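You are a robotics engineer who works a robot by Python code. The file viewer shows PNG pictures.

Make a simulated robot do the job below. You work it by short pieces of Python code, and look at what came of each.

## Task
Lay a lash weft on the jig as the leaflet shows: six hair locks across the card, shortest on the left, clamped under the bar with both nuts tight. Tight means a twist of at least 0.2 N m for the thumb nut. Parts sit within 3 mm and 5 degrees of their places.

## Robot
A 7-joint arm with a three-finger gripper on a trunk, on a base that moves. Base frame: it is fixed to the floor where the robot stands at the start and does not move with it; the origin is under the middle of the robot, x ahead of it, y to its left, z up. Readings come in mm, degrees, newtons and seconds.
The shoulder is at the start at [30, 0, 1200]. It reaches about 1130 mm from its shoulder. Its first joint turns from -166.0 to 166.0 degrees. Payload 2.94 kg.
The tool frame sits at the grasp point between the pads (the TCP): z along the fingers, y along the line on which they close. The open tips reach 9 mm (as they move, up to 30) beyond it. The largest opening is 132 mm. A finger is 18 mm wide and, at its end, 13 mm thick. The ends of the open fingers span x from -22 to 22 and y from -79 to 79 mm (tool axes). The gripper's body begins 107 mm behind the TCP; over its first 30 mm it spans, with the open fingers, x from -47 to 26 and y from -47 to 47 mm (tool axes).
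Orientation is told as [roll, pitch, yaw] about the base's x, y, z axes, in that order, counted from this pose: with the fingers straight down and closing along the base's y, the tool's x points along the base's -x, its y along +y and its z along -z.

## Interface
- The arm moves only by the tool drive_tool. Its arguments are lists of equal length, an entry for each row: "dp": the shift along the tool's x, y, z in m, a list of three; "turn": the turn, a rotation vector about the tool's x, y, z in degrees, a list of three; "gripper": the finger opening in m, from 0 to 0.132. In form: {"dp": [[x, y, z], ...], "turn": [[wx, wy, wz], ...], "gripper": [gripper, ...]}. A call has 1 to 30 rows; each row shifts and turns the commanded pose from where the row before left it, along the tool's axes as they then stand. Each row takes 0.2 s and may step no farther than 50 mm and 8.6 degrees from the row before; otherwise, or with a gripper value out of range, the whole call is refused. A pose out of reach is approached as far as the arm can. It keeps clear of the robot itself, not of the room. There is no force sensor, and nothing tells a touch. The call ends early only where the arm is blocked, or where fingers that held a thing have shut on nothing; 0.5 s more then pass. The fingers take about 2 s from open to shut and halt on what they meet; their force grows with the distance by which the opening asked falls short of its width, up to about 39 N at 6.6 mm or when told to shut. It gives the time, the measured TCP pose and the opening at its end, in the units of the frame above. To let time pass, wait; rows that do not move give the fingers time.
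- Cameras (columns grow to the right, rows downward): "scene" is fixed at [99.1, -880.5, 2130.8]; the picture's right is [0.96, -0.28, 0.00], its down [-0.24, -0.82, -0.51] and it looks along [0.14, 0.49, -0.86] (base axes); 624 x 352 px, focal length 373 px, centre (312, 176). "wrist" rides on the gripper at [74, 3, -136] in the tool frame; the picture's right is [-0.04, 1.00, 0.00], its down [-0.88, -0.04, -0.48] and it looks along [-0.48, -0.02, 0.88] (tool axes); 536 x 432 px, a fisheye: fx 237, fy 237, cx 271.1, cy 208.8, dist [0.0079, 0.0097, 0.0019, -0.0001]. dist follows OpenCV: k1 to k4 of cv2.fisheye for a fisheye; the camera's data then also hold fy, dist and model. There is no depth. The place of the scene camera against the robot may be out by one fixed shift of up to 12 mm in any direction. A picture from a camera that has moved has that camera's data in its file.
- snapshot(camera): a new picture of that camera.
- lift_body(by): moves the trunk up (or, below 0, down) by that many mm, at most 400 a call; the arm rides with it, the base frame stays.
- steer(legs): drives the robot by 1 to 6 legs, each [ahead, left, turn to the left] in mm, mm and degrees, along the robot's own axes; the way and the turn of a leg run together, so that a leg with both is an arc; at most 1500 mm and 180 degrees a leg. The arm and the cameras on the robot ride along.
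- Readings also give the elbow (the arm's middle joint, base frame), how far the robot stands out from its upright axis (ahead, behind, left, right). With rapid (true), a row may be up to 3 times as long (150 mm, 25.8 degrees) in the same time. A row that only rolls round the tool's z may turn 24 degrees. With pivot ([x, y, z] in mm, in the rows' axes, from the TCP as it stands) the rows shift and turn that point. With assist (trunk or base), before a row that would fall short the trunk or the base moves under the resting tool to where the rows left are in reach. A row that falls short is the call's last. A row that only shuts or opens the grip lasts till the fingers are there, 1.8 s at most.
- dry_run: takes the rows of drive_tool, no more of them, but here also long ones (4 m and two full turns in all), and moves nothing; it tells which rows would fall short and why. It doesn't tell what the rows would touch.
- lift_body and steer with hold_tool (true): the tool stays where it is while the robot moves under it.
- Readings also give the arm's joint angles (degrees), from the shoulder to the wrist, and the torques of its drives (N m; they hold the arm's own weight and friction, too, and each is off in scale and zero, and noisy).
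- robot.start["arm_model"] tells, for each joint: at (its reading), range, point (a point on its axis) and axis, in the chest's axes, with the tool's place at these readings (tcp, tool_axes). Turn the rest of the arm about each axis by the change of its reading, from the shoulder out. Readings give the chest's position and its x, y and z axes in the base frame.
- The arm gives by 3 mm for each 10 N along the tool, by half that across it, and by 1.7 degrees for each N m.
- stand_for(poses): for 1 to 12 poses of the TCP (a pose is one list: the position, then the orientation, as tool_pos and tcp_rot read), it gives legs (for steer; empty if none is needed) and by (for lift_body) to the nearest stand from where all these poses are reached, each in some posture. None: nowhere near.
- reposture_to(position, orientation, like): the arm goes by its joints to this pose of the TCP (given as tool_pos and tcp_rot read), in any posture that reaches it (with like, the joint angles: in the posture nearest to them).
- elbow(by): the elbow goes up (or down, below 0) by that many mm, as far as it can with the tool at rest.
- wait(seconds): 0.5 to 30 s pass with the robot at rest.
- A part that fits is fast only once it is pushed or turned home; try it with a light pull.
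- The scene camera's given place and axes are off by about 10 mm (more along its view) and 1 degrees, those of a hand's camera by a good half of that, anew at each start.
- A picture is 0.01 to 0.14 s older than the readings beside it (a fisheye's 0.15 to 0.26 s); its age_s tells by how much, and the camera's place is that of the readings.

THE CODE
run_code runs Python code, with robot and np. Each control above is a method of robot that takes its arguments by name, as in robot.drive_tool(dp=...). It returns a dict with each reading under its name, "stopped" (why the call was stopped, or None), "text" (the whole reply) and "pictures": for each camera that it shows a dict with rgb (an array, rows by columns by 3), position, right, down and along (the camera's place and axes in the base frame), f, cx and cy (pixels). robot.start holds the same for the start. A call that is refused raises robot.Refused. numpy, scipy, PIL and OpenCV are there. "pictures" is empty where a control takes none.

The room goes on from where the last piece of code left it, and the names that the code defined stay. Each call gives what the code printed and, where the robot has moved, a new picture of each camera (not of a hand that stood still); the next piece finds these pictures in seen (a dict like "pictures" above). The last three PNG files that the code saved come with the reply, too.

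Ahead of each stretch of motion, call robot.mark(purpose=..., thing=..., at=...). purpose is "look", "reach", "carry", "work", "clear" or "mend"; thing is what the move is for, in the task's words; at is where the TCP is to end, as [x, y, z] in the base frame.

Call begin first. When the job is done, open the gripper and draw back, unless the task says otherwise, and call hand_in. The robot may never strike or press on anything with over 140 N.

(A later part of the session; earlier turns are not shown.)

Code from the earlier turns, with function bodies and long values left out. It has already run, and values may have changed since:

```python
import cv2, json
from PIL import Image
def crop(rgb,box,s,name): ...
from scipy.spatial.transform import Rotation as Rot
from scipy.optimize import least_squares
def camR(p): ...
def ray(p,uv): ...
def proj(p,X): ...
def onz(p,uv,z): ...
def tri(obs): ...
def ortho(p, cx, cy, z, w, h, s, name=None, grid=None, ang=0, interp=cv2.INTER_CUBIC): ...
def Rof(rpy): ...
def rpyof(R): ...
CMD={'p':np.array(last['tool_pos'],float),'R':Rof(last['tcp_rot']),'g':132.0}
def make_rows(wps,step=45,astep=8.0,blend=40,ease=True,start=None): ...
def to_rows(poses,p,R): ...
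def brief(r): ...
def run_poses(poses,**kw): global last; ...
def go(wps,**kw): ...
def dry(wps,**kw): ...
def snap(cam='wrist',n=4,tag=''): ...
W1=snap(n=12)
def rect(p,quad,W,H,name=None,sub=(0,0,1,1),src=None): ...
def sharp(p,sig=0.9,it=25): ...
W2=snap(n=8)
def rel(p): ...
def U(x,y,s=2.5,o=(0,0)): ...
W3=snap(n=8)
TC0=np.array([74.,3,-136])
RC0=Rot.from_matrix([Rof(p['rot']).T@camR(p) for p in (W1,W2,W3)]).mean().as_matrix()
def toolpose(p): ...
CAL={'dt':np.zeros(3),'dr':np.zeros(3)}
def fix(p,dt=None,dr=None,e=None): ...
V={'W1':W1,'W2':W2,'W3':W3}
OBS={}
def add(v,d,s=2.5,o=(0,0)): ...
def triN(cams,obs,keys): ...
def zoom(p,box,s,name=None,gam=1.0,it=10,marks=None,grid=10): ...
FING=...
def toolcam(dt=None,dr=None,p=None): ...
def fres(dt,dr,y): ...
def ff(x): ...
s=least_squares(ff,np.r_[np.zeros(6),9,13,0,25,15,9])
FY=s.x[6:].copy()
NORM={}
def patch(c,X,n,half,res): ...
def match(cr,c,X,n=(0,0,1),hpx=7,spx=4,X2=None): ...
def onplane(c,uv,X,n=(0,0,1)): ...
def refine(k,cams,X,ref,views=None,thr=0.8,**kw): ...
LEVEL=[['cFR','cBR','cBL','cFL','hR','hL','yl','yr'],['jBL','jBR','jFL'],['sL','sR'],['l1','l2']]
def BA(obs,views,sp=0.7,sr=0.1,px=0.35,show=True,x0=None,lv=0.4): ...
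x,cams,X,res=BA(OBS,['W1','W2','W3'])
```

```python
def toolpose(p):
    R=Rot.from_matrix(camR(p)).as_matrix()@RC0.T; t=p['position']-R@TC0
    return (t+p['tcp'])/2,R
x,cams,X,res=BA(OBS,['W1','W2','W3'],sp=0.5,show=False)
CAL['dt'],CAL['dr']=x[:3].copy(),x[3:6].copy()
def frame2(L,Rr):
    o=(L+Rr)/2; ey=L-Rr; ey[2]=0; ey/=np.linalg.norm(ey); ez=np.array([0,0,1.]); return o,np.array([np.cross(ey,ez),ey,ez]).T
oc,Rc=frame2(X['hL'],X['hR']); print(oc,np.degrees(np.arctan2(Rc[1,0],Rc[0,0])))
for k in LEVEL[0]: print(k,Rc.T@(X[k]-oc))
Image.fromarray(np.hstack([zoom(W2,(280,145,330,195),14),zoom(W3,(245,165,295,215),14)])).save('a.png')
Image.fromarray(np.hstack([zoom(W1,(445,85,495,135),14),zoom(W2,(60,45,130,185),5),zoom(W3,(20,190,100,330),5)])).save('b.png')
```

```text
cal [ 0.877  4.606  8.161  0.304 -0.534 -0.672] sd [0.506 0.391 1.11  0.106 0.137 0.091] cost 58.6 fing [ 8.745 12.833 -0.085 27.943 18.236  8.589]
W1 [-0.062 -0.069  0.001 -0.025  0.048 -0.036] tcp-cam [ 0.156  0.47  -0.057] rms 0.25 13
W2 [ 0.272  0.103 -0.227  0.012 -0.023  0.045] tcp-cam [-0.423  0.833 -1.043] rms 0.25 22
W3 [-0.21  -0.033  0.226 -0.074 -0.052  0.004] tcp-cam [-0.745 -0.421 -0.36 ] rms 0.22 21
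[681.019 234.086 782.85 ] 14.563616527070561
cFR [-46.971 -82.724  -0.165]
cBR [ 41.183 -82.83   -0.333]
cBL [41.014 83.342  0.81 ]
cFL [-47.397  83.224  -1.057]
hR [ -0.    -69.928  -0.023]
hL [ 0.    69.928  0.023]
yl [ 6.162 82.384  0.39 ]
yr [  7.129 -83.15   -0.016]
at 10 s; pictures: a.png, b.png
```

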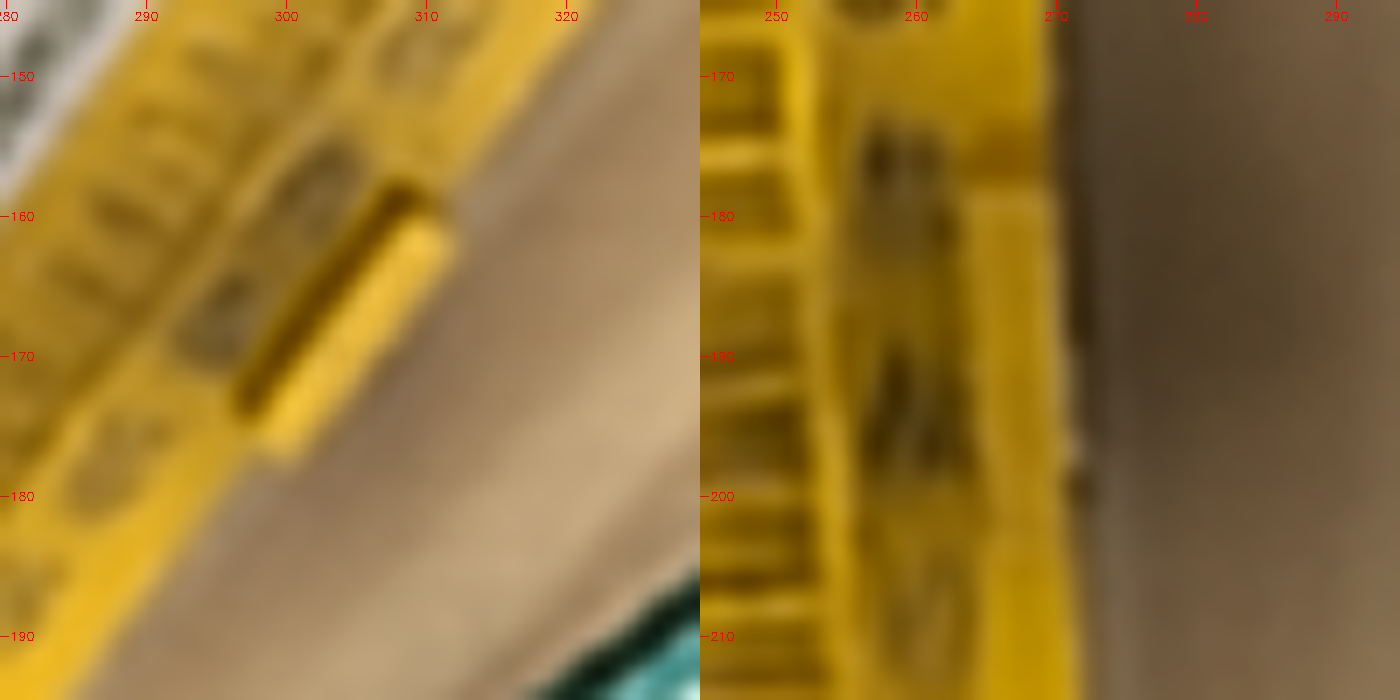

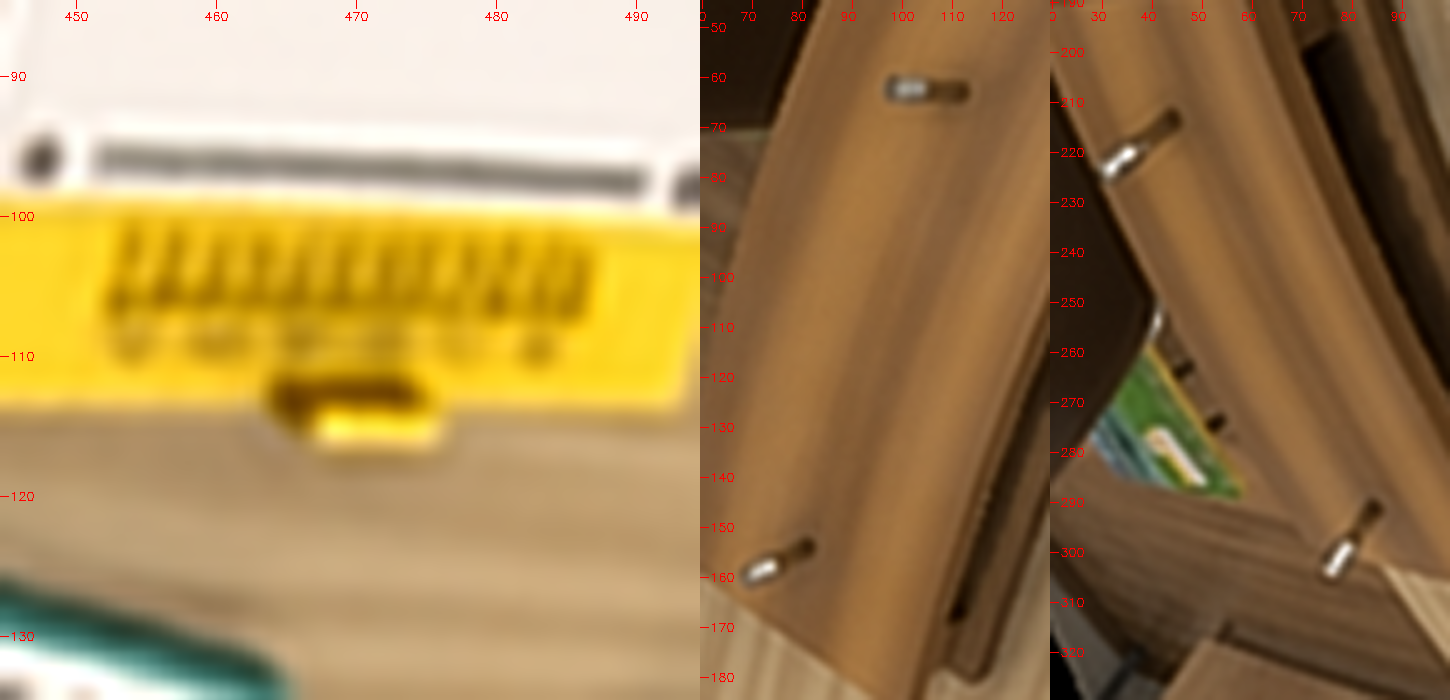

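```python
c1,c2,c3=cams['W1'],cams['W2'],cams['W3']
for nm,o in dict(tabFL=[(c2,(308.8,159.8)),(c3,(263.3,177.8)),(c1,(475.8,114))],tabBL=[(c2,(312,162)),(c3,(270,177.8)),(c1,(476.3,116.5))],tabBR=[(c2,(300.5,177.7)),(c3,(271.2,203.5)),(c1,(467,116.8))],
  footFL=[(c2,(307.7,157.2)),(c3,(263.3,173.3))],
  sLtop=[(c2,(98.6,62.3)),(c3,(31.6,223.7))],sLbot=[(c2,(111,62.8)),(c3,(44,213.5))],sRtop=[(c2,(69.8,160.3)),(c3,(76.3,303.8))],sRbot=[(c2,(81,153.8)),(c3,(84.6,291.2))]).items():
    Xp,r=tri(o); print(nm,Xp,Rc.T@(Xp-oc),r)
ortho(sharp(c3,it=15),oc[0],oc[1],783+3,180,100,8,'a.png',10,ang=14.56);
```

```text
tabFL [712.213 255.733 794.138] [35.634 13.108 11.288] [array([ 0.1, -0.1]), array([0.6, 0.4]), array([ 0.1, -0.2])]
tabBL [717.093 257.789 796.583] [40.875 13.871 13.734] [array([ 0.6, -0. ]), array([-0.6,  0.4]), array([-0.1, -0.1])]
tabBR [724.676 231.611 795.762] [ 41.632 -13.373  12.912] [array([0.3, 0.2]), array([0.2, 0.2]), array([ 0.1, -0.3])]
footFL [711.411 256.227 784.011] [34.983 13.788  1.162] [array([ 0. , -0.4]), array([0.3, 0.5])]
sLtop [438.934 169.647 845.862] [-250.51    -1.494   63.013] [array([-0. ,  0.2]), array([-0.1, -0.2])]
sLbot [439.65  170.278 821.929] [-249.659   -1.063   39.08 ] [array([-0. ,  0.1]), array([-0.1, -0.1])]
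sRtop [473.47   38.021 851.556] [-250.182 -137.576   68.706] [array([0. , 0.3]), array([-0.1, -0.2])]
sRbot [471.512  36.309 823.878] [-252.507 -138.74    41.028] [array([0. , 0.3]), array([-0.2, -0.3])]
at 10 s; pictures: a.png
```

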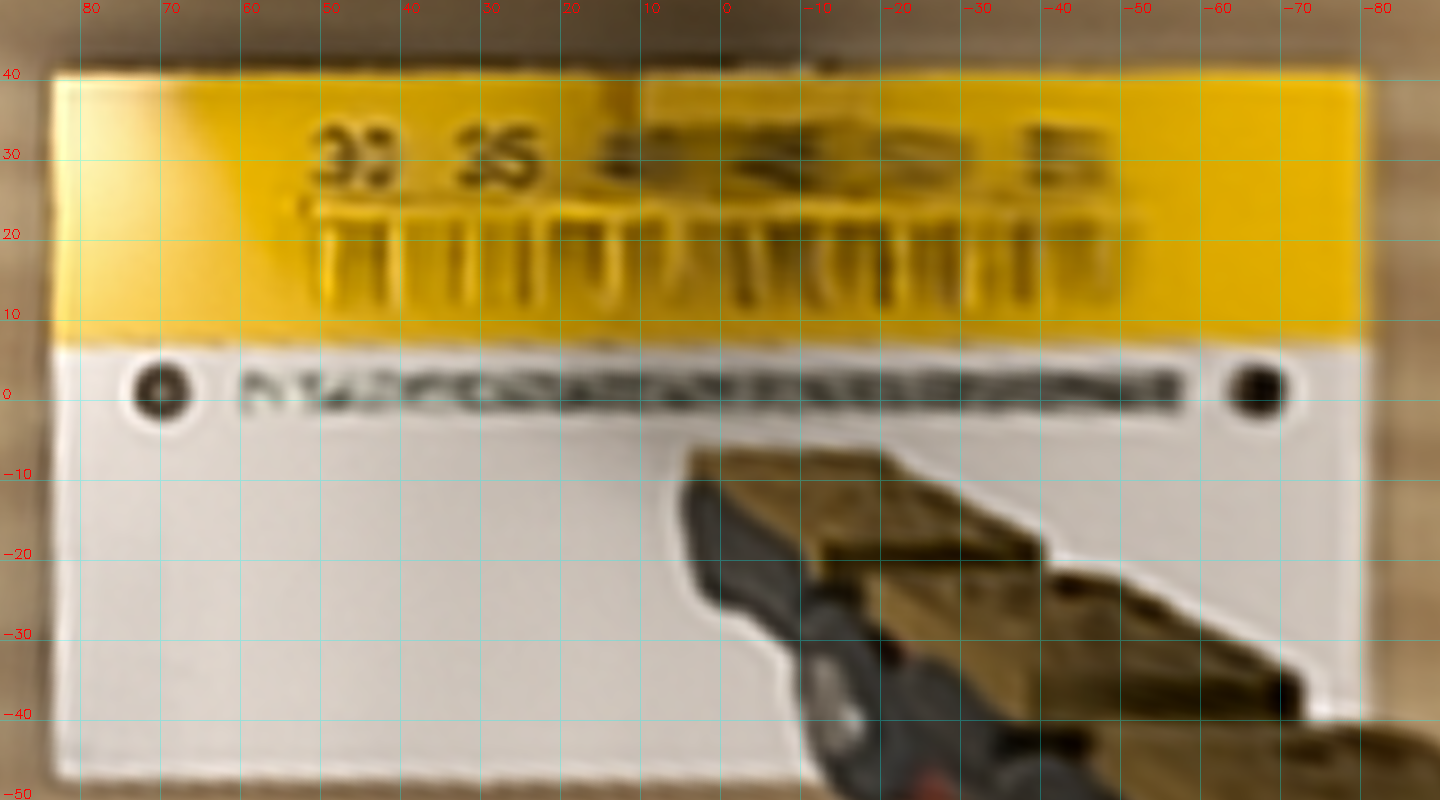

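```python
OFF=np.array([0.6,1.3,3.6])
tab=oc+Rc@[38,0,0]; print(tab)
robot.mark(purpose='reach',thing='card',at=[tab[0],tab[1],813])
go([(np.r_[tab[:2],832]-OFF,(0,0,-75.44),20)],step=12)
W4=snap(n=8); V['W4']=W4; rel(W4)
c4=fix(W4)
def boxl(x0,x1,y0,y1,z): return np.array([(x0,y0,z),(x1,y0,z),(x1,y1,z),(x0,y1,z),(x0,y0,z)],float)
def dens(Pts,n=8): return np.vstack([np.linspace(Pts[i],Pts[i+1],n) for i in range(len(Pts)-1)])
zoom(W4,(0,0,536,432),2.5,'a.png',grid=50,marks=[proj(c4,X[k]) for k in X])
zoom(W4,(210,140,330,240),10,'b.png',gam=0.7);
```

```text
[717.798 243.641 782.85 ]
t 11.4 pos [716.4, 243.0, 830.6] rot [-0.3, -0.1, -75.5] open 20.1 stop None
  q [-19.5, 51.3, 21.3, 62.0, -0.1, 45.3, 95.1] tq [-0.02, -42.39, -25.76, -10.36, -0.1, -0.05, -0.02] base [1.5, 1.1, 0.1] chest [8.6, 3.9, 1198.9] elbow [407.8, 130.1, 1367.0]
  cmd [717.198 242.341 828.4  ] [  0.     0.   -75.44] 20.0
cam in tool (reading) [  74.424    4.128 -137.754]  (cmd) [  75.498    4.32  -139.8  ]
at 11 s; pictures: scene, wrist, a.png, b.png
```

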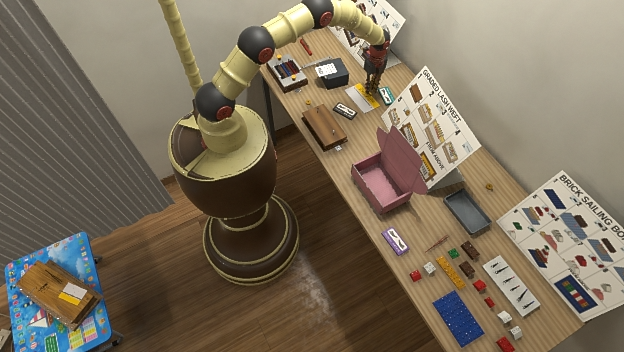

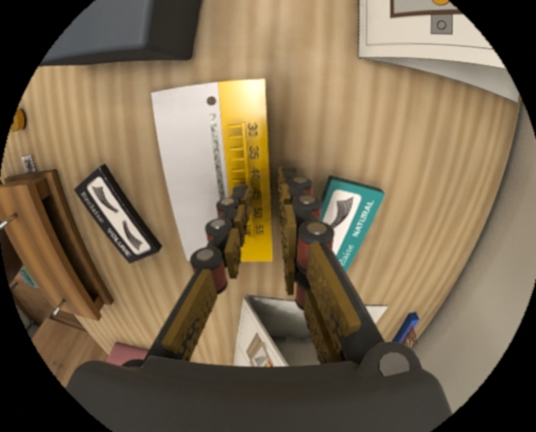

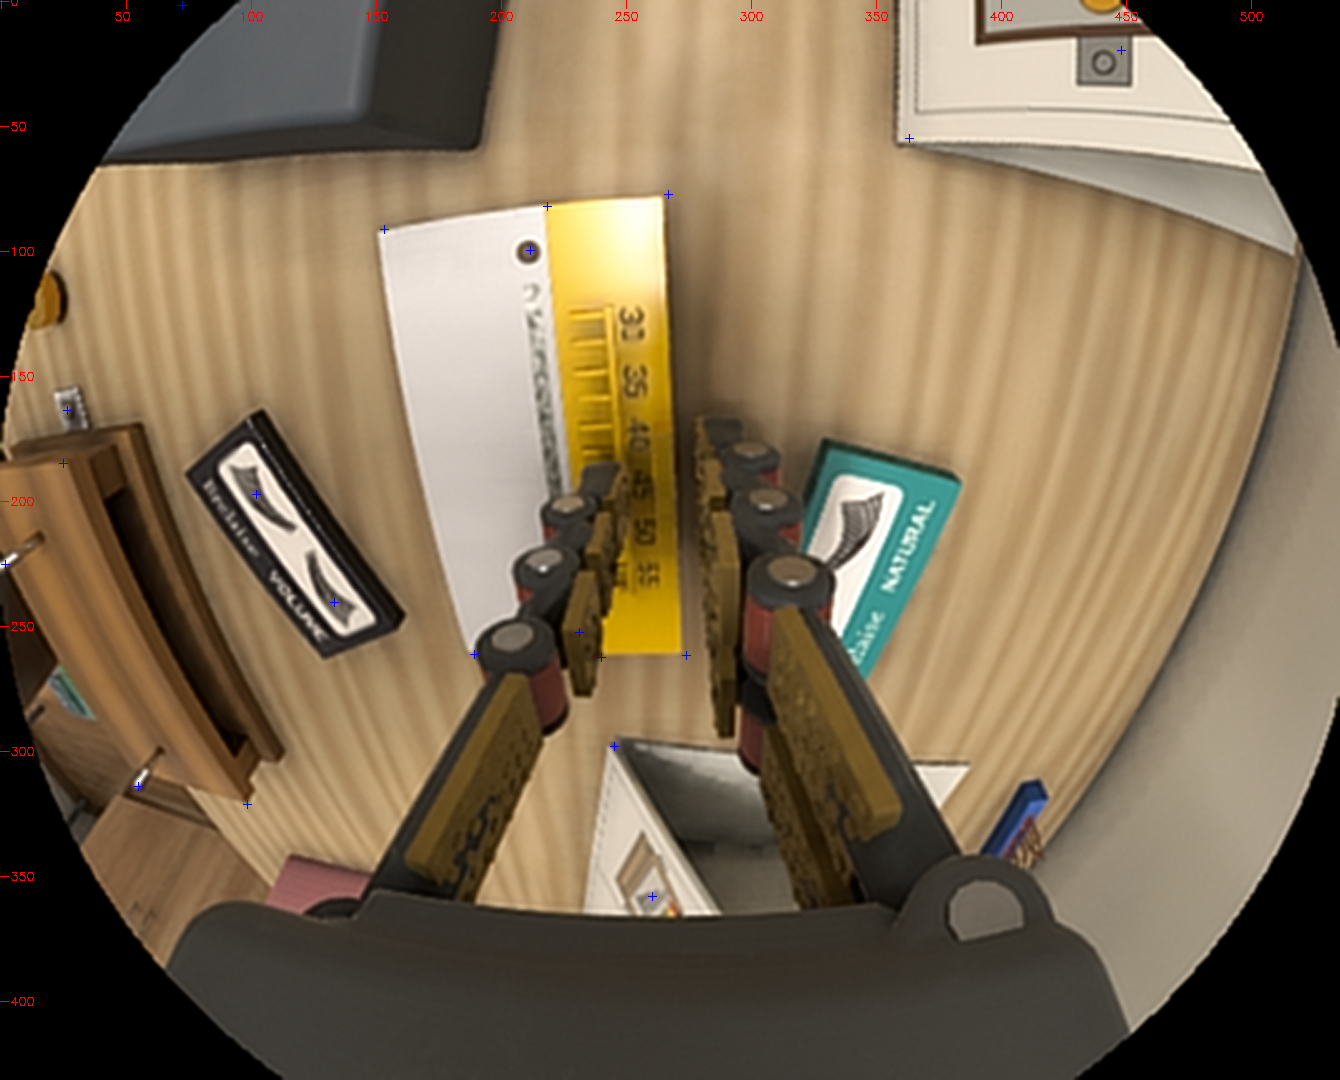

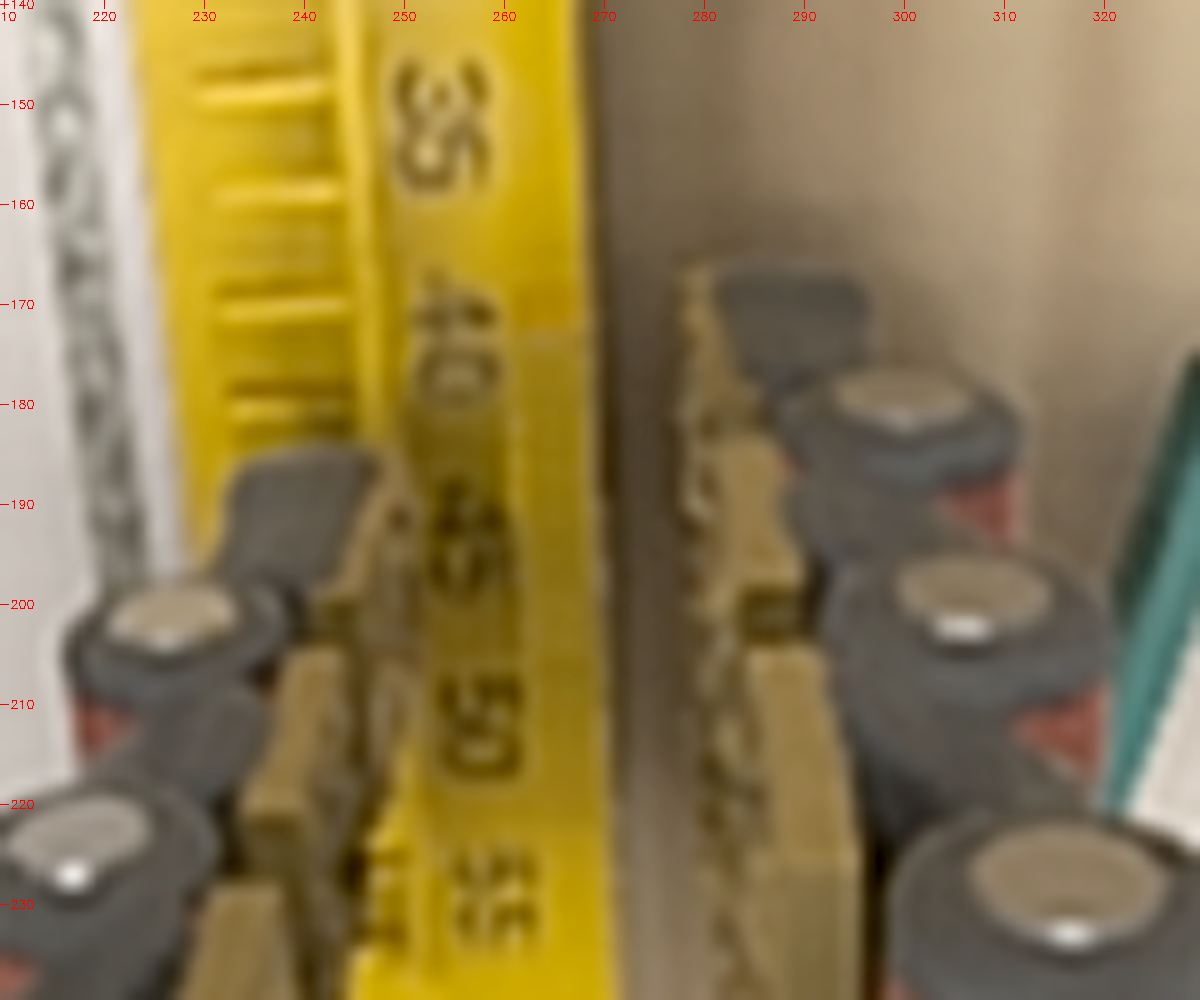

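```python
tc=toolcam()
print(onplane(tc,(249.7,184.5),np.array([8.75,0,0]),(1,0,0)),onplane(tc,(277.7,166.3),np.array([21.6,0,0]),(1,0,0)))
add('W4',dict(cFL=(379,231),cBL=(663,197),cBR=(681,652),hL=(528,251),yl=(543,204),l1=(253,494),l2=(331,602),o2=(1103,62),lf=(616,738),lf2=(897,144),jBL=(63,461),jBR=(250,797),scr=(66,409),p5=(651,894)))
for k in ('cFL','cBR','hL','yl','l1','l2','o2','scr','jBL','jBR','p5','lf2'): 
    cams['W4']=c4; print(k,refine(k,cams,X[k],'W3',['W4'],spx=3))
x,cams,X,res=BA(OBS,['W1','W2','W3','W4'],sp=0.5,show=False)
CAL['dt'],CAL['dr']=x[:3].copy(),x[3:6].copy()
oc,Rc=frame2(X['hL'],X['hR']); print(oc,np.degrees(np.arctan2(Rc[1,0],Rc[0,0])))
def tool_of(c):
    tcam=toolcam(); R=camR(c)@camR(tcam).T; return c['position']-R@tcam['position'],R
t4,R4=tool_of(cams['W4']); print(t4,rpyof(R4)); print('tab foot in tool',R4.T@(oc+Rc@[38,0,0]-t4))
for nm,o in dict(tabFL=[(cams['W2'],(308.8,159.8)),(cams['W4'],(261,172.8))]).items():
    Xp,r=tri(o); print(nm,Rc.T@(Xp-oc),r)
print(Rc.T@(onplane(cams['W4'],(264,168),oc)-oc), Rc.T@(onplane(cams['W4'],(264,172.8),oc+Rc@[0,14,0],Rc[:,1])-oc))
```

```text
[  8.75  -10.474  28.717] [21.6    9.914 29.569]
cFL [('W4', [1.4, -0.1], 0.99)]
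cBR [('W4', [-0.1, -0.4], 0.99)]
hL [('W4', [-0.6, -0.3], 1.0)]
yl [('W4', [0.0, 1.8], 0.99)]
l1 [('W4', [1.3, -1.1], 1.0)]
l2 [('W4', [0.8, -1.4], 1.0)]
o2 [('W4', [-0.9, 0.1], 0.95)]
scr [('W4', [1.2, 0.5], 0.93)]
jBL [('W4', [0.4, -0.5], 0.98)]
jBR [('W4', 'fail', 0.0)]
p5 [('W4', [0.0, -1.3], 0.99)]
lf2 [('W4', [1.7, -1.7], 0.95)]
cal [ 0.933  5.122  7.401  0.45  -0.429 -0.623] sd [0.501 0.382 1.096 0.103 0.13  0.089] cost 108.6 fing [ 8.784 12.855  0.13  28.066 18.206  8.466]
W1 [-0.152 -0.25  -0.007 -0.062  0.103 -0.017] tcp-cam [ 0.156  0.47  -0.057] rms 0.5 13
W2 [ 0.104 -0.064 -0.884  0.022  0.039  0.048] tcp-cam [-0.423  0.833 -1.043] rms 0.29 22
W3 [-0.582 -0.602 -0.523  0.029 -0.019  0.001] tcp-cam [-0.745 -0.421 -0.36 ] rms 0.29 21
W4 [ 0.63   0.915  1.415 -0.166 -0.073 -0.013] tcp-cam [-0.296 -0.405 -0.822] rms 0.42 14
[680.084 233.965 781.531] 14.56837719018851
[717.473 243.947 833.066] [ -0.364  -0.194 -75.62 ]
tab foot in tool [-0.084 -0.37  51.538]
tabFL [35.91  12.971 10.539] [array([ 0. , -0.2]), array([0.1, 0.2])]
[37.681 13.312  0.   ] [38.239 14.    12.992]
at 11 s; pictures: none, as the robot has not moved
```

```python
W4b=snap(n=8); print(W4b['position'],W4['position'],W4b['age_s'],W4['age_s'],seen['wrist']['position'])
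c4=cams['W4']; c4b=dict(c4); c4b['F']=W4b['F']
for k in ('hL','cBR','l1','l2','o2','lf'):
    uv,sc_=match(c4,c4b,X[k]); print(k,uv-proj(c4,X[k]),sc_)
keys=[k for k in OBS if 'W4' in OBS[k]]
for k,r in zip(keys,res['W4']): print(k,r)
```

```text
[702.4 316.5 968.2] [702.4 316.5 968.2] 0.161 0.161 [702.4 316.5 968.2]
hL [-0.007  0.002] 0.99971724
cBR [-0.014  0.014] 0.99988633
l1 [ 0.014 -0.035] 0.99935263
l2 [ 0.015 -0.024] 0.9989088
o2 [-0.006 -0.037] 0.9928021
lf [ 0.024 -0.018] 0.99974287
cBR [ 0.256 -0.106]
cBL [-0.02  -0.228]
cFL [ 0.11  -0.074]
hL [0.13  0.143]
lf [-0.983  0.524]
lf2 [-0.045 -0.043]
jBL [0.375 0.645]
jBR [-0.173  0.493]
scr [-0.033 -0.29 ]
l1 [0.2  0.09]
l2 [ 0.268 -0.037]
o2 [ 0.738 -1.255]
yl [ 0.155 -0.083]
p5 [-0.521 -0.211]
at 11 s; pictures: none, as the robot has not moved
```

```python
from scipy.ndimage import map_coordinates
def samp(F,uv): return np.stack([map_coordinates(F[...,c],[uv[...,1],uv[...,0]],order=3,prefilter=False,mode='nearest') for c in range(3)],-1)
def find_edges(c,Pw,Tw,rng=3.0,minstr=6,gamma=1.0):
    uv=proj(c,Pw); t=proj(c,Pw+0.2*Tw)-uv; t/=np.linalg.norm(t,axis=1)[:,None]; n=np.stack([-t[:,1],t[:,0]],1)
    ss=np.arange(-rng,rng+1e-6,0.1); F=255*(c['F']/255.)**gamma
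    pr=np.mean([samp(F,uv[:,None]+o*t[:,None]+ss[None,:,None]*n[:,None]) for o in(-0.7,0,0.7)],0)
    g=np.linalg.norm(np.gradient(pr,0.1,axis=1),axis=2); i=g.argmax(1); ok=(i>0)&(i<len(ss)-1)&(g.max(1)>minstr)
    ok&=(np.hypot(uv[:,0]-271,uv[:,1]-209)<262)&(uv[:,1]>3)&(uv[:,1]<355)
    return uv+ss[i][:,None]*n,n,ok
def seg(a,b,d=4):
    a,b=np.array(a,float),np.array(b,float); L=np.linalg.norm(b-a); n=max(2,int(L/d)+1); return np.linspace(a,b,n),np.tile((b-a)/L,(n,1))
def cat(l): return np.vstack([a for a,b in l]),np.vstack([b for a,b in l])
def circ(c,r,n=16,a0=0,a1=360):
    a=np.radians(np.linspace(a0,a1,n,endpoint=False)); return np.array(c,float)+r*np.stack([np.cos(a),np.sin(a),0*a],1),np.stack([-np.sin(a),np.cos(a),0*a],1)
def fitpose(c,model,o,R,sp=10,sr=(3,3,3),rngs=(4,2,1.5),pts=None,gamma=1.0,quiet=False):
    Pm,Tm=model; x=np.zeros(6)
    def pose(x): return o+x[:3],R@Rot.from_rotvec(np.radians(x[3:])).as_matrix()
    for rg in rngs:
        o1,R1=pose(x); e,n,ok=find_edges(c,o1+Pm@R1.T,Tm@R1.T,rg,gamma=gamma)
        def f(x):
            o1,R1=pose(x); r=np.sum((proj(c,o1+Pm[ok]@R1.T)-e[ok])*n[ok],1)/0.3
            if pts: r=np.r_[r,np.concatenate([(proj(c,o1+R1@np.array(a,float))-b)/0.15 for a,b in pts])]
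            r=np.sign(r)*np.sqrt(2*np.log1p(r*r/2))
            return np.r_[r,x[:3]/sp,x[3:]/np.array(sr)]
        s=least_squares(f,x); x=s.x
    o1,R1=pose(x); r=np.sum((proj(c,o1+Pm[ok]@R1.T)-e[ok])*n[ok],1)
    if not quiet: print(' fit d',x,'n',ok.sum(),'/',len(ok),'mad',np.median(abs(r)).round(2),'sd',np.sqrt(np.diag(np.linalg.inv(s.jac.T@s.jac))).round(2))
    return o1,R1
CARD=cat([seg((-45,83,0),(39,83,0)),seg((-45,-83,0),(39,-83,0)),seg((-47,-80,0),(-47,80,0)),seg((41,-80,0),(41,-22,0)),seg((41,20,0),(41,80,0)),circ((0,70,0),3.3,10),circ((0,-70,0),3.3,10)])
for g in (1.0,2.2):
  for v in ('W2','W3','W4'):
    c=fix(V[v]); o1,R1=fitpose(c,CARD,oc,Rc,sr=(0.3,0.3,3),gamma=g); t,R=tool_of(c); print(v,o1,'cmd-based',o1-t+V[v]['cmd'][0])
```

```text
fit d [-2.451 -0.393  7.151  1.448 -0.682 -0.036] n 130 / 136 mad 0.19 sd [0.07 0.08 0.28 0.21 0.25 0.07]
W2 [677.633 233.572 788.682] cmd-based [678.91  232.306 784.439]
 fit d [ 0.686  1.492  4.795  1.377  0.516 -0.031] n 122 / 136 mad 0.17 sd [0.06 0.07 0.21 0.12 0.2  0.05]
W3 [680.77  235.457 786.326] cmd-based [679.325 234.036 783.266]
 fit d [-0.541  0.031  4.123 -0.215 -0.044 -0.01 ] n 106 / 136 mad 0.09 sd [0.05 0.05 0.22 0.12 0.24 0.05]
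W4 [679.543 233.996 785.654] cmd-based [680.046 232.932 782.632]
 fit d [-2.049 -0.429  5.997  1.292 -0.691  0.016] n 135 / 136 mad 0.2 sd [0.07 0.08 0.28 0.2  0.25 0.07]
W2 [678.035 233.536 787.529] cmd-based [679.312 232.27  783.285]
 fit d [0.455 1.194 3.936 1.117 0.487 0.021] n 116 / 136 mad 0.15 sd [0.06 0.07 0.21 0.13 0.21 0.05]
W3 [680.539 235.16  785.468] cmd-based [679.094 233.739 782.408]
 fit d [-0.74  -0.097  3.23  -0.235  0.017  0.028] n 105 / 136 mad 0.1 sd [0.05 0.05 0.24 0.13 0.25 0.05]
W4 [679.344 233.868 784.761] cmd-based [679.847 232.804 781.74 ]
at 11 s; pictures: none, as the robot has not moved
```

```python
def grip(g):
    return run_poses([(CMD['p'].copy(),CMD['R'].copy(),g)])
def dmove(d,r=None,g=None,**kw): return go([(CMD['p']+np.array(d,float),r,g)],**kw)
dmove([-0.2,0,-16],step=8)
grip(0)
W5=snap(n=8); V['W5']=W5
zoom(W5,(130,50,350,280),5,'a.png',gam=0.8);
c=fix(W5); o1,R1=fitpose(c,CARD,oc+[0,0,3],Rc,sr=(2,2,3),gamma=2.2); t,R=tool_of(c); print(o1,t,R.T@(o1-t))
```

```text
t 12.5 pos [716.1, 243.6, 816.9] rot [-0.3, -0.1, -75.5] open 20.1 stop None
  q [-19.5, 52.6, 21.6, 61.3, -0.1, 44.4, 95.2] tq [-0.27, -39.8, -24.35, -10.28, 0.01, -0.17, -0.08] base [1.5, 1.1, 0.1] chest [8.3, 3.8, 1199.0] elbow [412.2, 135.2, 1356.4]
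  cmd [716.998 242.341 812.4  ] [  0.     0.   -75.44] 20.0
t 13.7 pos [717.1, 243.9, 814.8] rot [-0.1, -0.1, -75.5] open 6.2 stop None
  q [-19.5, 52.5, 21.8, 61.5, -0.1, 44.0, 95.2] tq [0.01, -41.1, -25.47, -10.84, 0.04, 0.06, -0.08] base [1.5, 1.1, 0.1] chest [8.5, 3.9, 1198.9] elbow [412.2, 135.2, 1356.4]
  cmd [716.998 242.341 812.4  ] [  0.     0.   -75.44] 0
 fit d [-1.092  1.334 -0.88   0.794  0.754 -0.713] n 116 / 136 mad 0.12 sd [0.05 0.06 0.15 0.1  0.17 0.05]
[678.992 235.299 783.651] [716.945 244.148 815.137] [  0.896 -38.905  31.555]
at 14 s; pictures: scene, wrist, a.png
```

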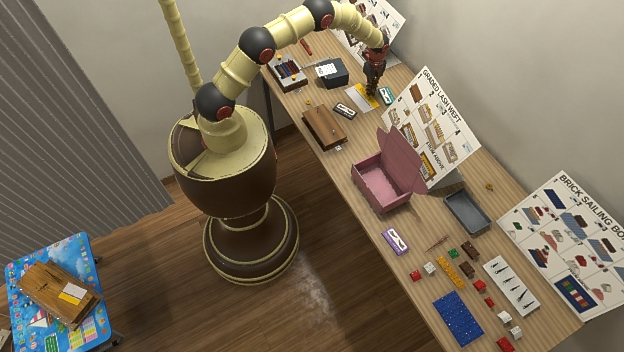

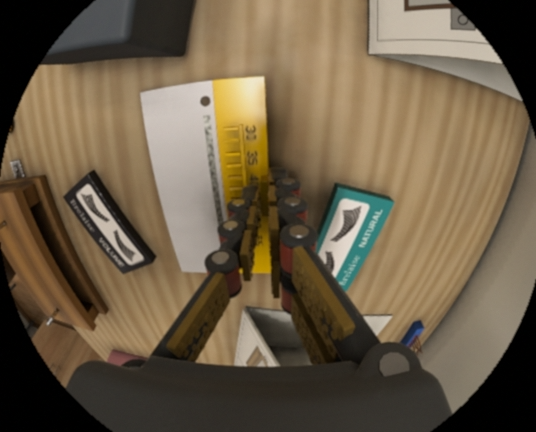

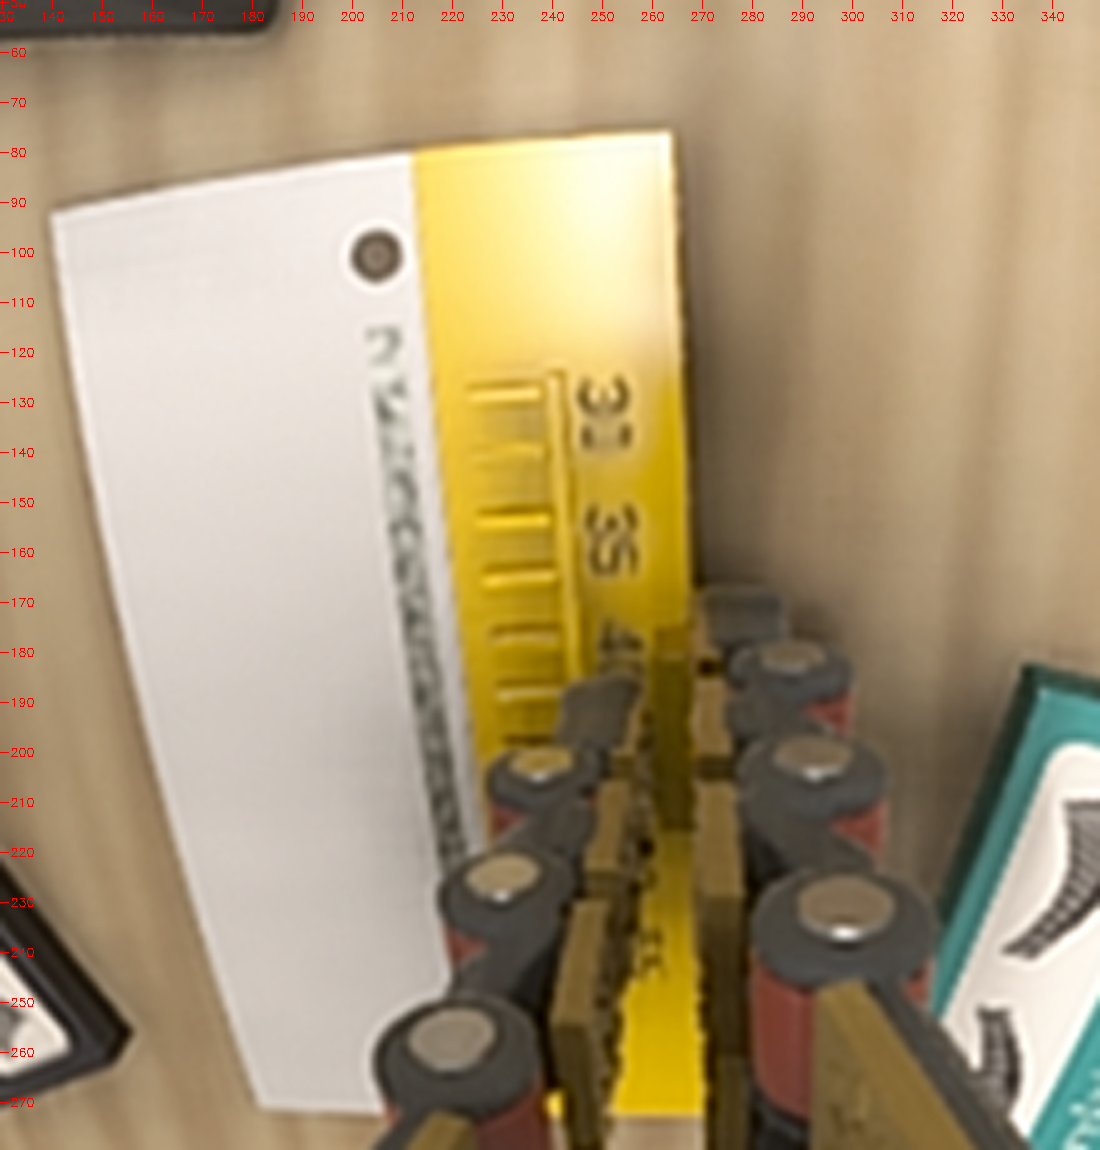

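```python
W5=snap(n=8); V['W5']=W5
zoom(W5,(220,150,310,240),12,'a.png',gam=0.6);
c=fix(W5); o1,R1=fitpose(c,CARD,oc+[0,0,3],Rc,sr=(2,2,3),gamma=2.2); t,R=tool_of(c); print(o1,t,R.T@(o1-t))
```

```text
fit d [-1.111  1.331 -0.899  0.797  0.719 -0.724] n 116 / 136 mad 0.12 sd [0.05 0.06 0.15 0.1  0.17 0.05]
[678.973 235.296 783.632] [716.945 244.148 815.137] [  0.898 -38.924  31.574]
at 14 s; pictures: a.png
```

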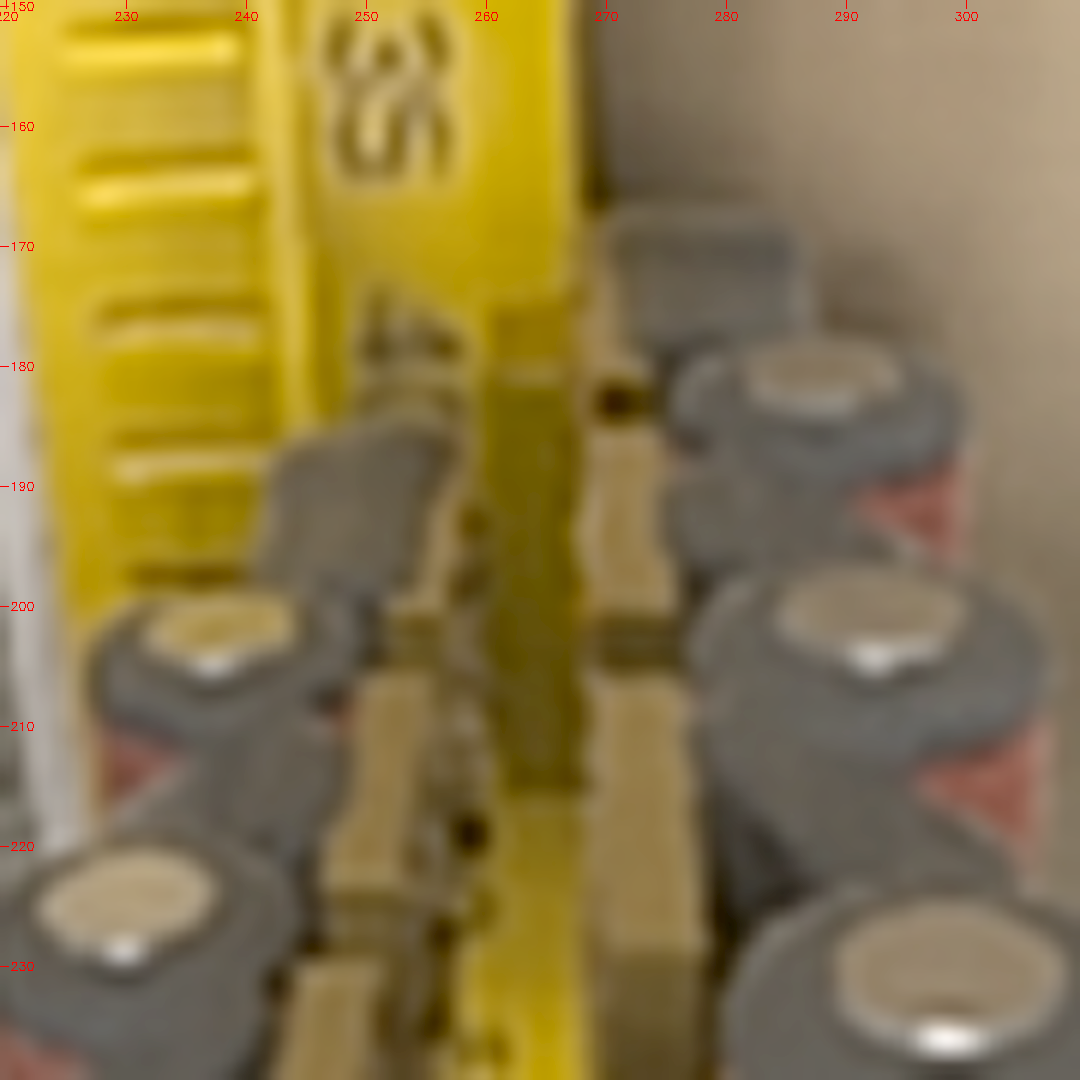

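```python
import time
_snap=snap
def snap(cam='wrist',n=8,tag='',dt=0.4):
    time.sleep(dt); return _snap(cam,n,tag)
robot.mark(purpose='carry',thing='card',at=[493,111,857])
go([(CMD['p']+[0,0,70],None,None),(np.array([576,129,893])-OFF,(0,0,-77.5),None)],step=25,blend=35)
W6=snap(); V['W6']=W6; rel(W6)
zoom(W6,(0,0,536,432),2.5,'a.png',grid=50);
Image.fromarray(np.hstack([zoom(W6,(70,70,160,160),8),zoom(W6,(110,190,200,280),8)])).save('b.png')
```

```text
t 16.4 pos [575.7, 129.4, 892.7] rot [0.2, -0.2, -77.5] open 6.2 stop None
  q [-13.3, 23.9, 32.5, 91.7, -0.1, 31.3, 90.8] tq [-0.63, -30.38, -22.83, -8.92, -0.09, 0.15, 0.04] base [1.5, 1.1, 0.1] chest [5.5, 1.8, 1198.7] elbow [321.9, 70.6, 1493.4]
  cmd [575.4 127.7 889.4] [  0.    0.  -77.5] 0.0
cam in tool (reading) [  73.734    3.002 -137.449]  (cmd) [  75.808    3.183 -140.5  ]
at 16 s; pictures: scene, wrist, a.png, b.png
```

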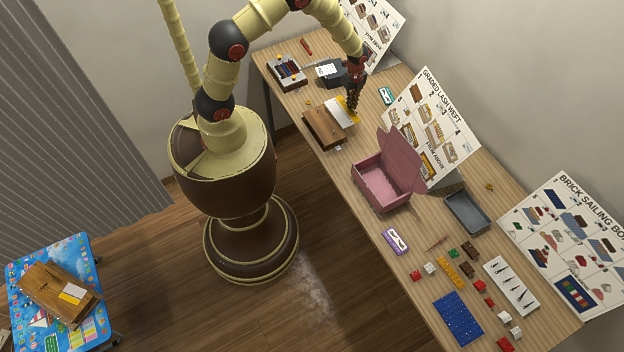

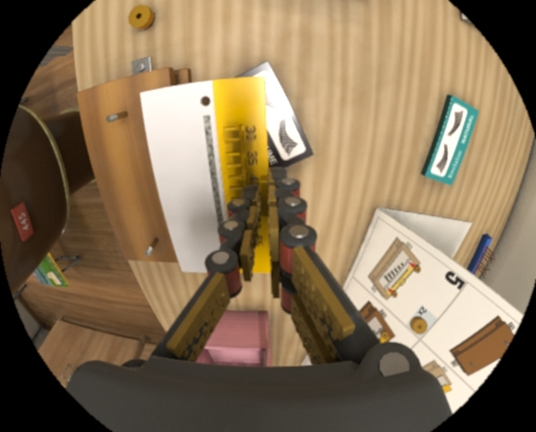

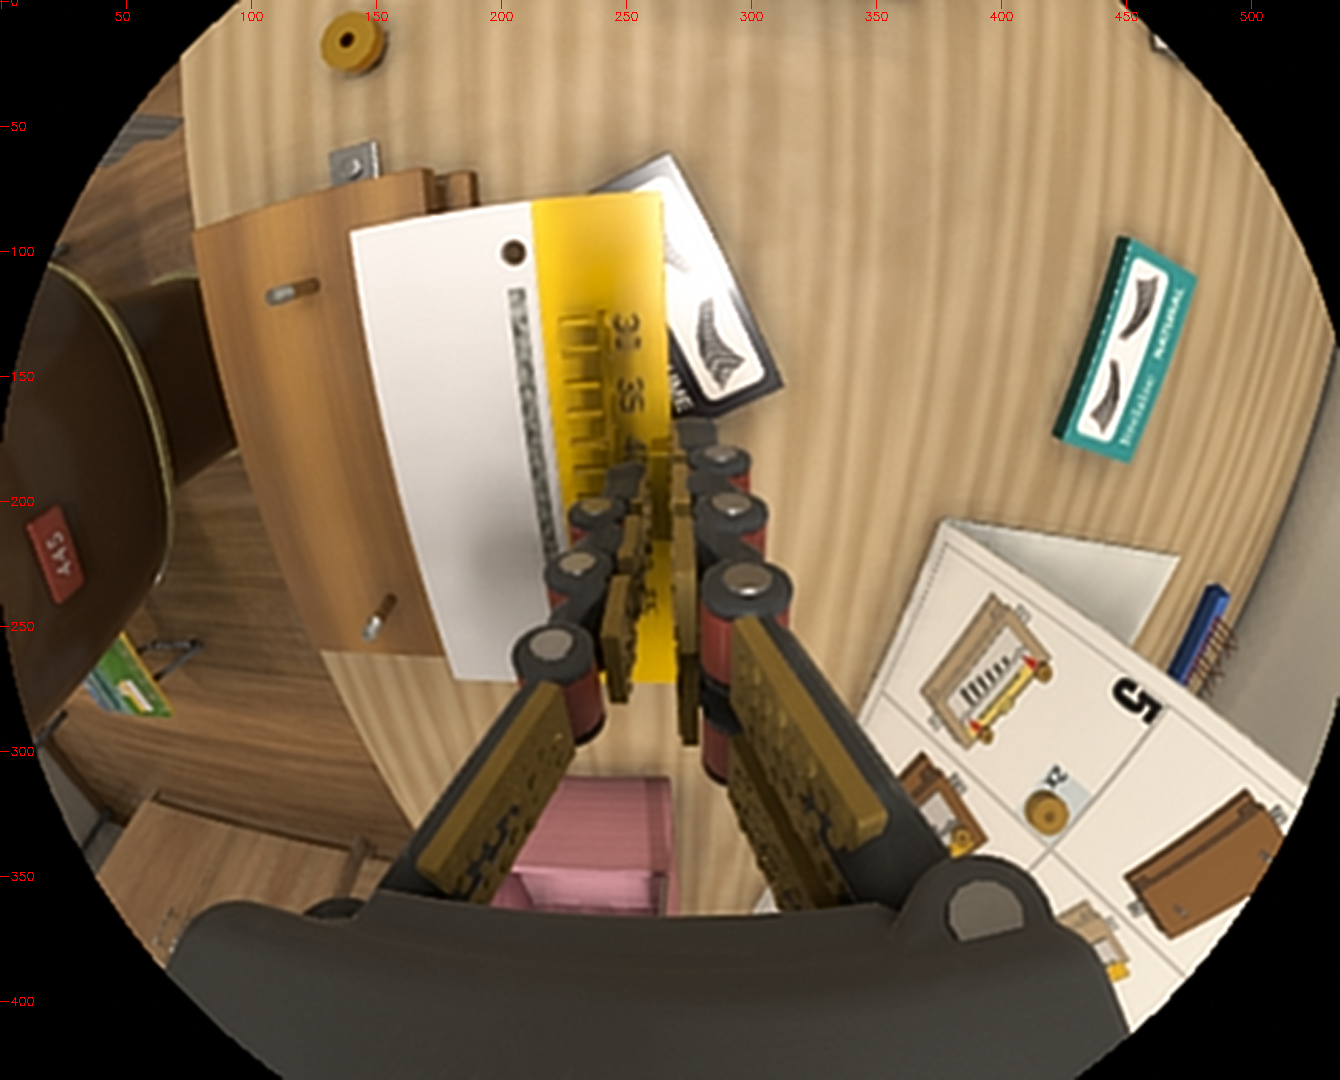

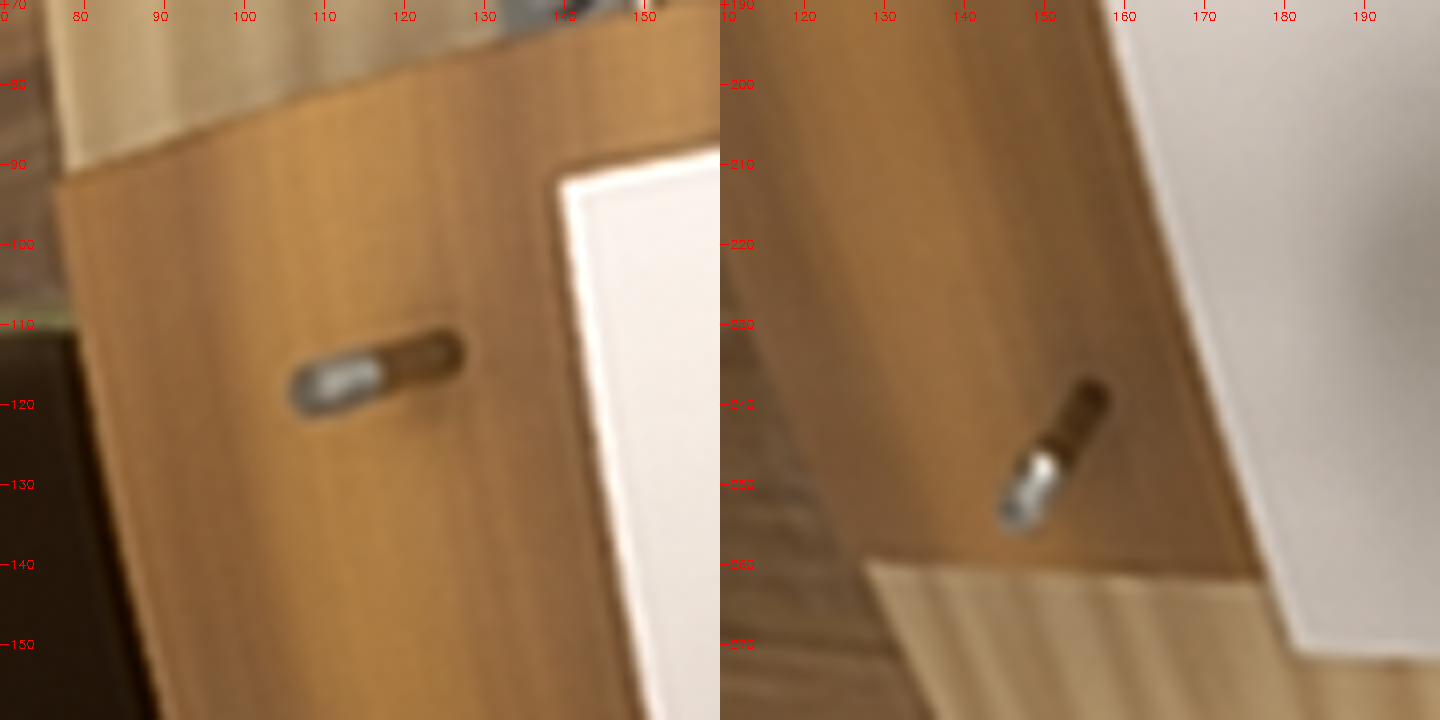

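```python
def addp(v,d):
    for k,xy in d.items(): OBS.setdefault(k,{})[v]=np.array(xy,float)
OBS.pop('sL');OBS.pop('sR'); OBS['o2'].pop('W1'); OBS.pop('lf')
addp('W2',dict(sL=(98.6,62.3),bL=(111,62.8),sR=(69.8,160.3),bR=(81,153.8)))
addp('W3',dict(sL=(31.6,223.7),bL=(44,213.5),sR=(76.3,303.8),bR=(84.6,291.2)))
addp('W6',dict(sL=(108.9,118.3),bL=(124.3,113.6),sR=(146.7,253.6),bR=(155.9,239.0),jFL=(76.5,92.2),jFR=(127.3,259.6)))
add('W2',dict(jFR=(135,391),t1=(818,510),t2=(755,556),n5=(543,808),d5=(628,762)))
add('W4',dict(t1=(858,530)))
add('W6',dict(jBL=(424,169),scr=(352,165),l2=(720,350),t1=(1140,308),t2=(1107,397),p5=(986,680),n5=(1046,812),d5=(1136,699),nut1=(346,39)))
add('W3',dict(nut1=(103,325)))
add('W1',dict(t1=(1137,348),t2=(1102,338),n5=(979,381),d5=(1072,393)))
NORM['n5']=NORM['d5']=NORM['p5']
LEVEL[:]=[['cFR','cBR','cBL','cFL','yl','yr'],['hR','hL'],['jBL','jBR','jFL','jFR','bL','bR'],['sL','sR'],['l1','l2','t1','t2']]
VS=['W1','W2','W3','W4','W6']
x,cams,X,res=BA(OBS,VS,sp=0.6,show=False)
for k in ('l2','t1','t2','p5','n5','d5','scr'): print(k,refine(k,cams,X[k],'W2',spx=4))
x,cams,X,res=BA(OBS,VS,sp=0.6)
print(np.linalg.norm(X['sL']-X['sR']),np.linalg.norm(X['bL']-X['bR']),np.linalg.norm(X['hL']-X['hR']))
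```

```text
cal [ 0.331  4.973  6.834  0.391 -0.103 -0.627] sd [0.454 0.335 1.084 0.088 0.109 0.084] cost 152.6 fing [ 8.783 12.874  0.276 28.579 18.515  8.648]
W1 [-0.011 -0.528 -0.277 -0.111  0.046 -0.045] tcp-cam [ 0.156  0.47  -0.057] rms 0.34 15
W2 [-0.177 -0.299 -0.286  0.009  0.04   0.037] tcp-cam [-0.423  0.833 -1.043] rms 0.5 28
W3 [-0.902 -0.74   0.002  0.115 -0.01  -0.073] tcp-cam [-0.745 -0.421 -0.36 ] rms 0.29 23
W4 [ 0.317  0.936  1.043 -0.164 -0.051 -0.1  ] tcp-cam [-0.296 -0.405 -0.822] rms 0.42 14
W6 [ 0.774  0.632 -0.482  0.025 -0.059  0.138] tcp-cam [-0.249  0.067 -0.715] rms 0.65 15
l2 [('W3', [0.0, -0.1], 0.99), ('W1', [-0.0, -0.0], 0.99), ('W4', [-0.0, 0.0], 1.0), ('W6', [-0.9, 1.2], 0.97)]
t1 [('W4', [-4.8, 0.7], 0.91), ('W6', [-0.9, -1.5], 1.0), ('W1', [0.4, -1.3], 0.98)]
t2 [('W6', [-0.4, -0.7], 1.0), ('W1', [-0.2, -1.1], 0.98)]
p5 [('W3', 'fail', 0.0), ('W1', [-0.0, -0.0], 0.97), ('W4', [-0.5, -0.4], 0.93), ('W6', [-1.9, -2.3], 0.94)]
n5 [('W6', [0.2, -0.6], 0.98), ('W1', [0.2, -0.2], 0.95)]
d5 [('W6', [0.2, 0.3], 0.98), ('W1', [0.4, 0.2], 0.94)]
scr [('W3', 'fail', 0.63), ('W4', 'fail', 0.0), ('W6', 'fail', 0.69)]
cal [ 0.716  5.111  6.558  0.432 -0.205 -0.622] sd [0.448 0.319 1.083 0.083 0.105 0.084] cost 110.8 fing [ 8.811 12.894  0.36  28.411 18.335  8.464]
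W1 [-0.236 -0.605 -0.175 -0.071  0.036 -0.   ] tcp-cam [ 0.156  0.47  -0.057] rms 0.25 15
W2 [-0.162 -0.332 -0.462  0.026  0.079  0.035] tcp-cam [-0.423  0.833 -1.043] rms 0.41 28
W3 [-1.02  -0.801 -0.126  0.109 -0.001 -0.056] tcp-cam [-0.745 -0.421 -0.36 ] rms 0.26 23
W4 [ 0.326  0.969  1.102 -0.165 -0.015 -0.034] tcp-cam [-0.296 -0.405 -0.822] rms 0.33 14
W6 [ 1.092  0.767 -0.339  0.    -0.073  0.052] tcp-cam [-0.249  0.067 -0.715] rms 0.47 15
cFR [654.119 141.864 781.544]
cBR [740.079 163.97  780.802]
cBL [698.472 325.704 781.072]
cFL [611.82  303.337 780.369]
hR [696.831 166.141 781.103]
hL [661.509 302.43  781.009]
lf2 [760.644 361.111 786.814]
jBL [478.324 214.984 820.728]
jBR [521.733   9.215 816.508]
jFL [373.555 191.162 819.688]
scr [427.581 216.621 781.302]
l1 [560.4   201.635 787.99 ]
l2 [593.122 157.597 787.871]
o1 [783.708 407.832 838.216]
o2 [787.646 388.651 836.629]
yl [664.387 316.013 781.33 ]
yr [707.097 155.1   781.07 ]
lab [588.554 358.284 853.775]
p5 [751.337  45.446 828.618]
sL [435.451 169.47  845.884]
bL [435.786 169.971 821.448]
sR [467.794  33.789 848.698]
bR [466.817  33.11  821.3  ]
jFR [418.42  -14.485 820.12 ]
t1 [782.818 234.469 787.713]
t2 [782.775 186.629 787.579]
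n5 [786.061  10.844 889.836]
d5 [783.481  87.766 891.49 ]
nut1 [420.042 270.934 789.195]
139.5115819424979 140.3351774619784 140.79205544749752
at 16 s; pictures: none, as the robot has not moved
```

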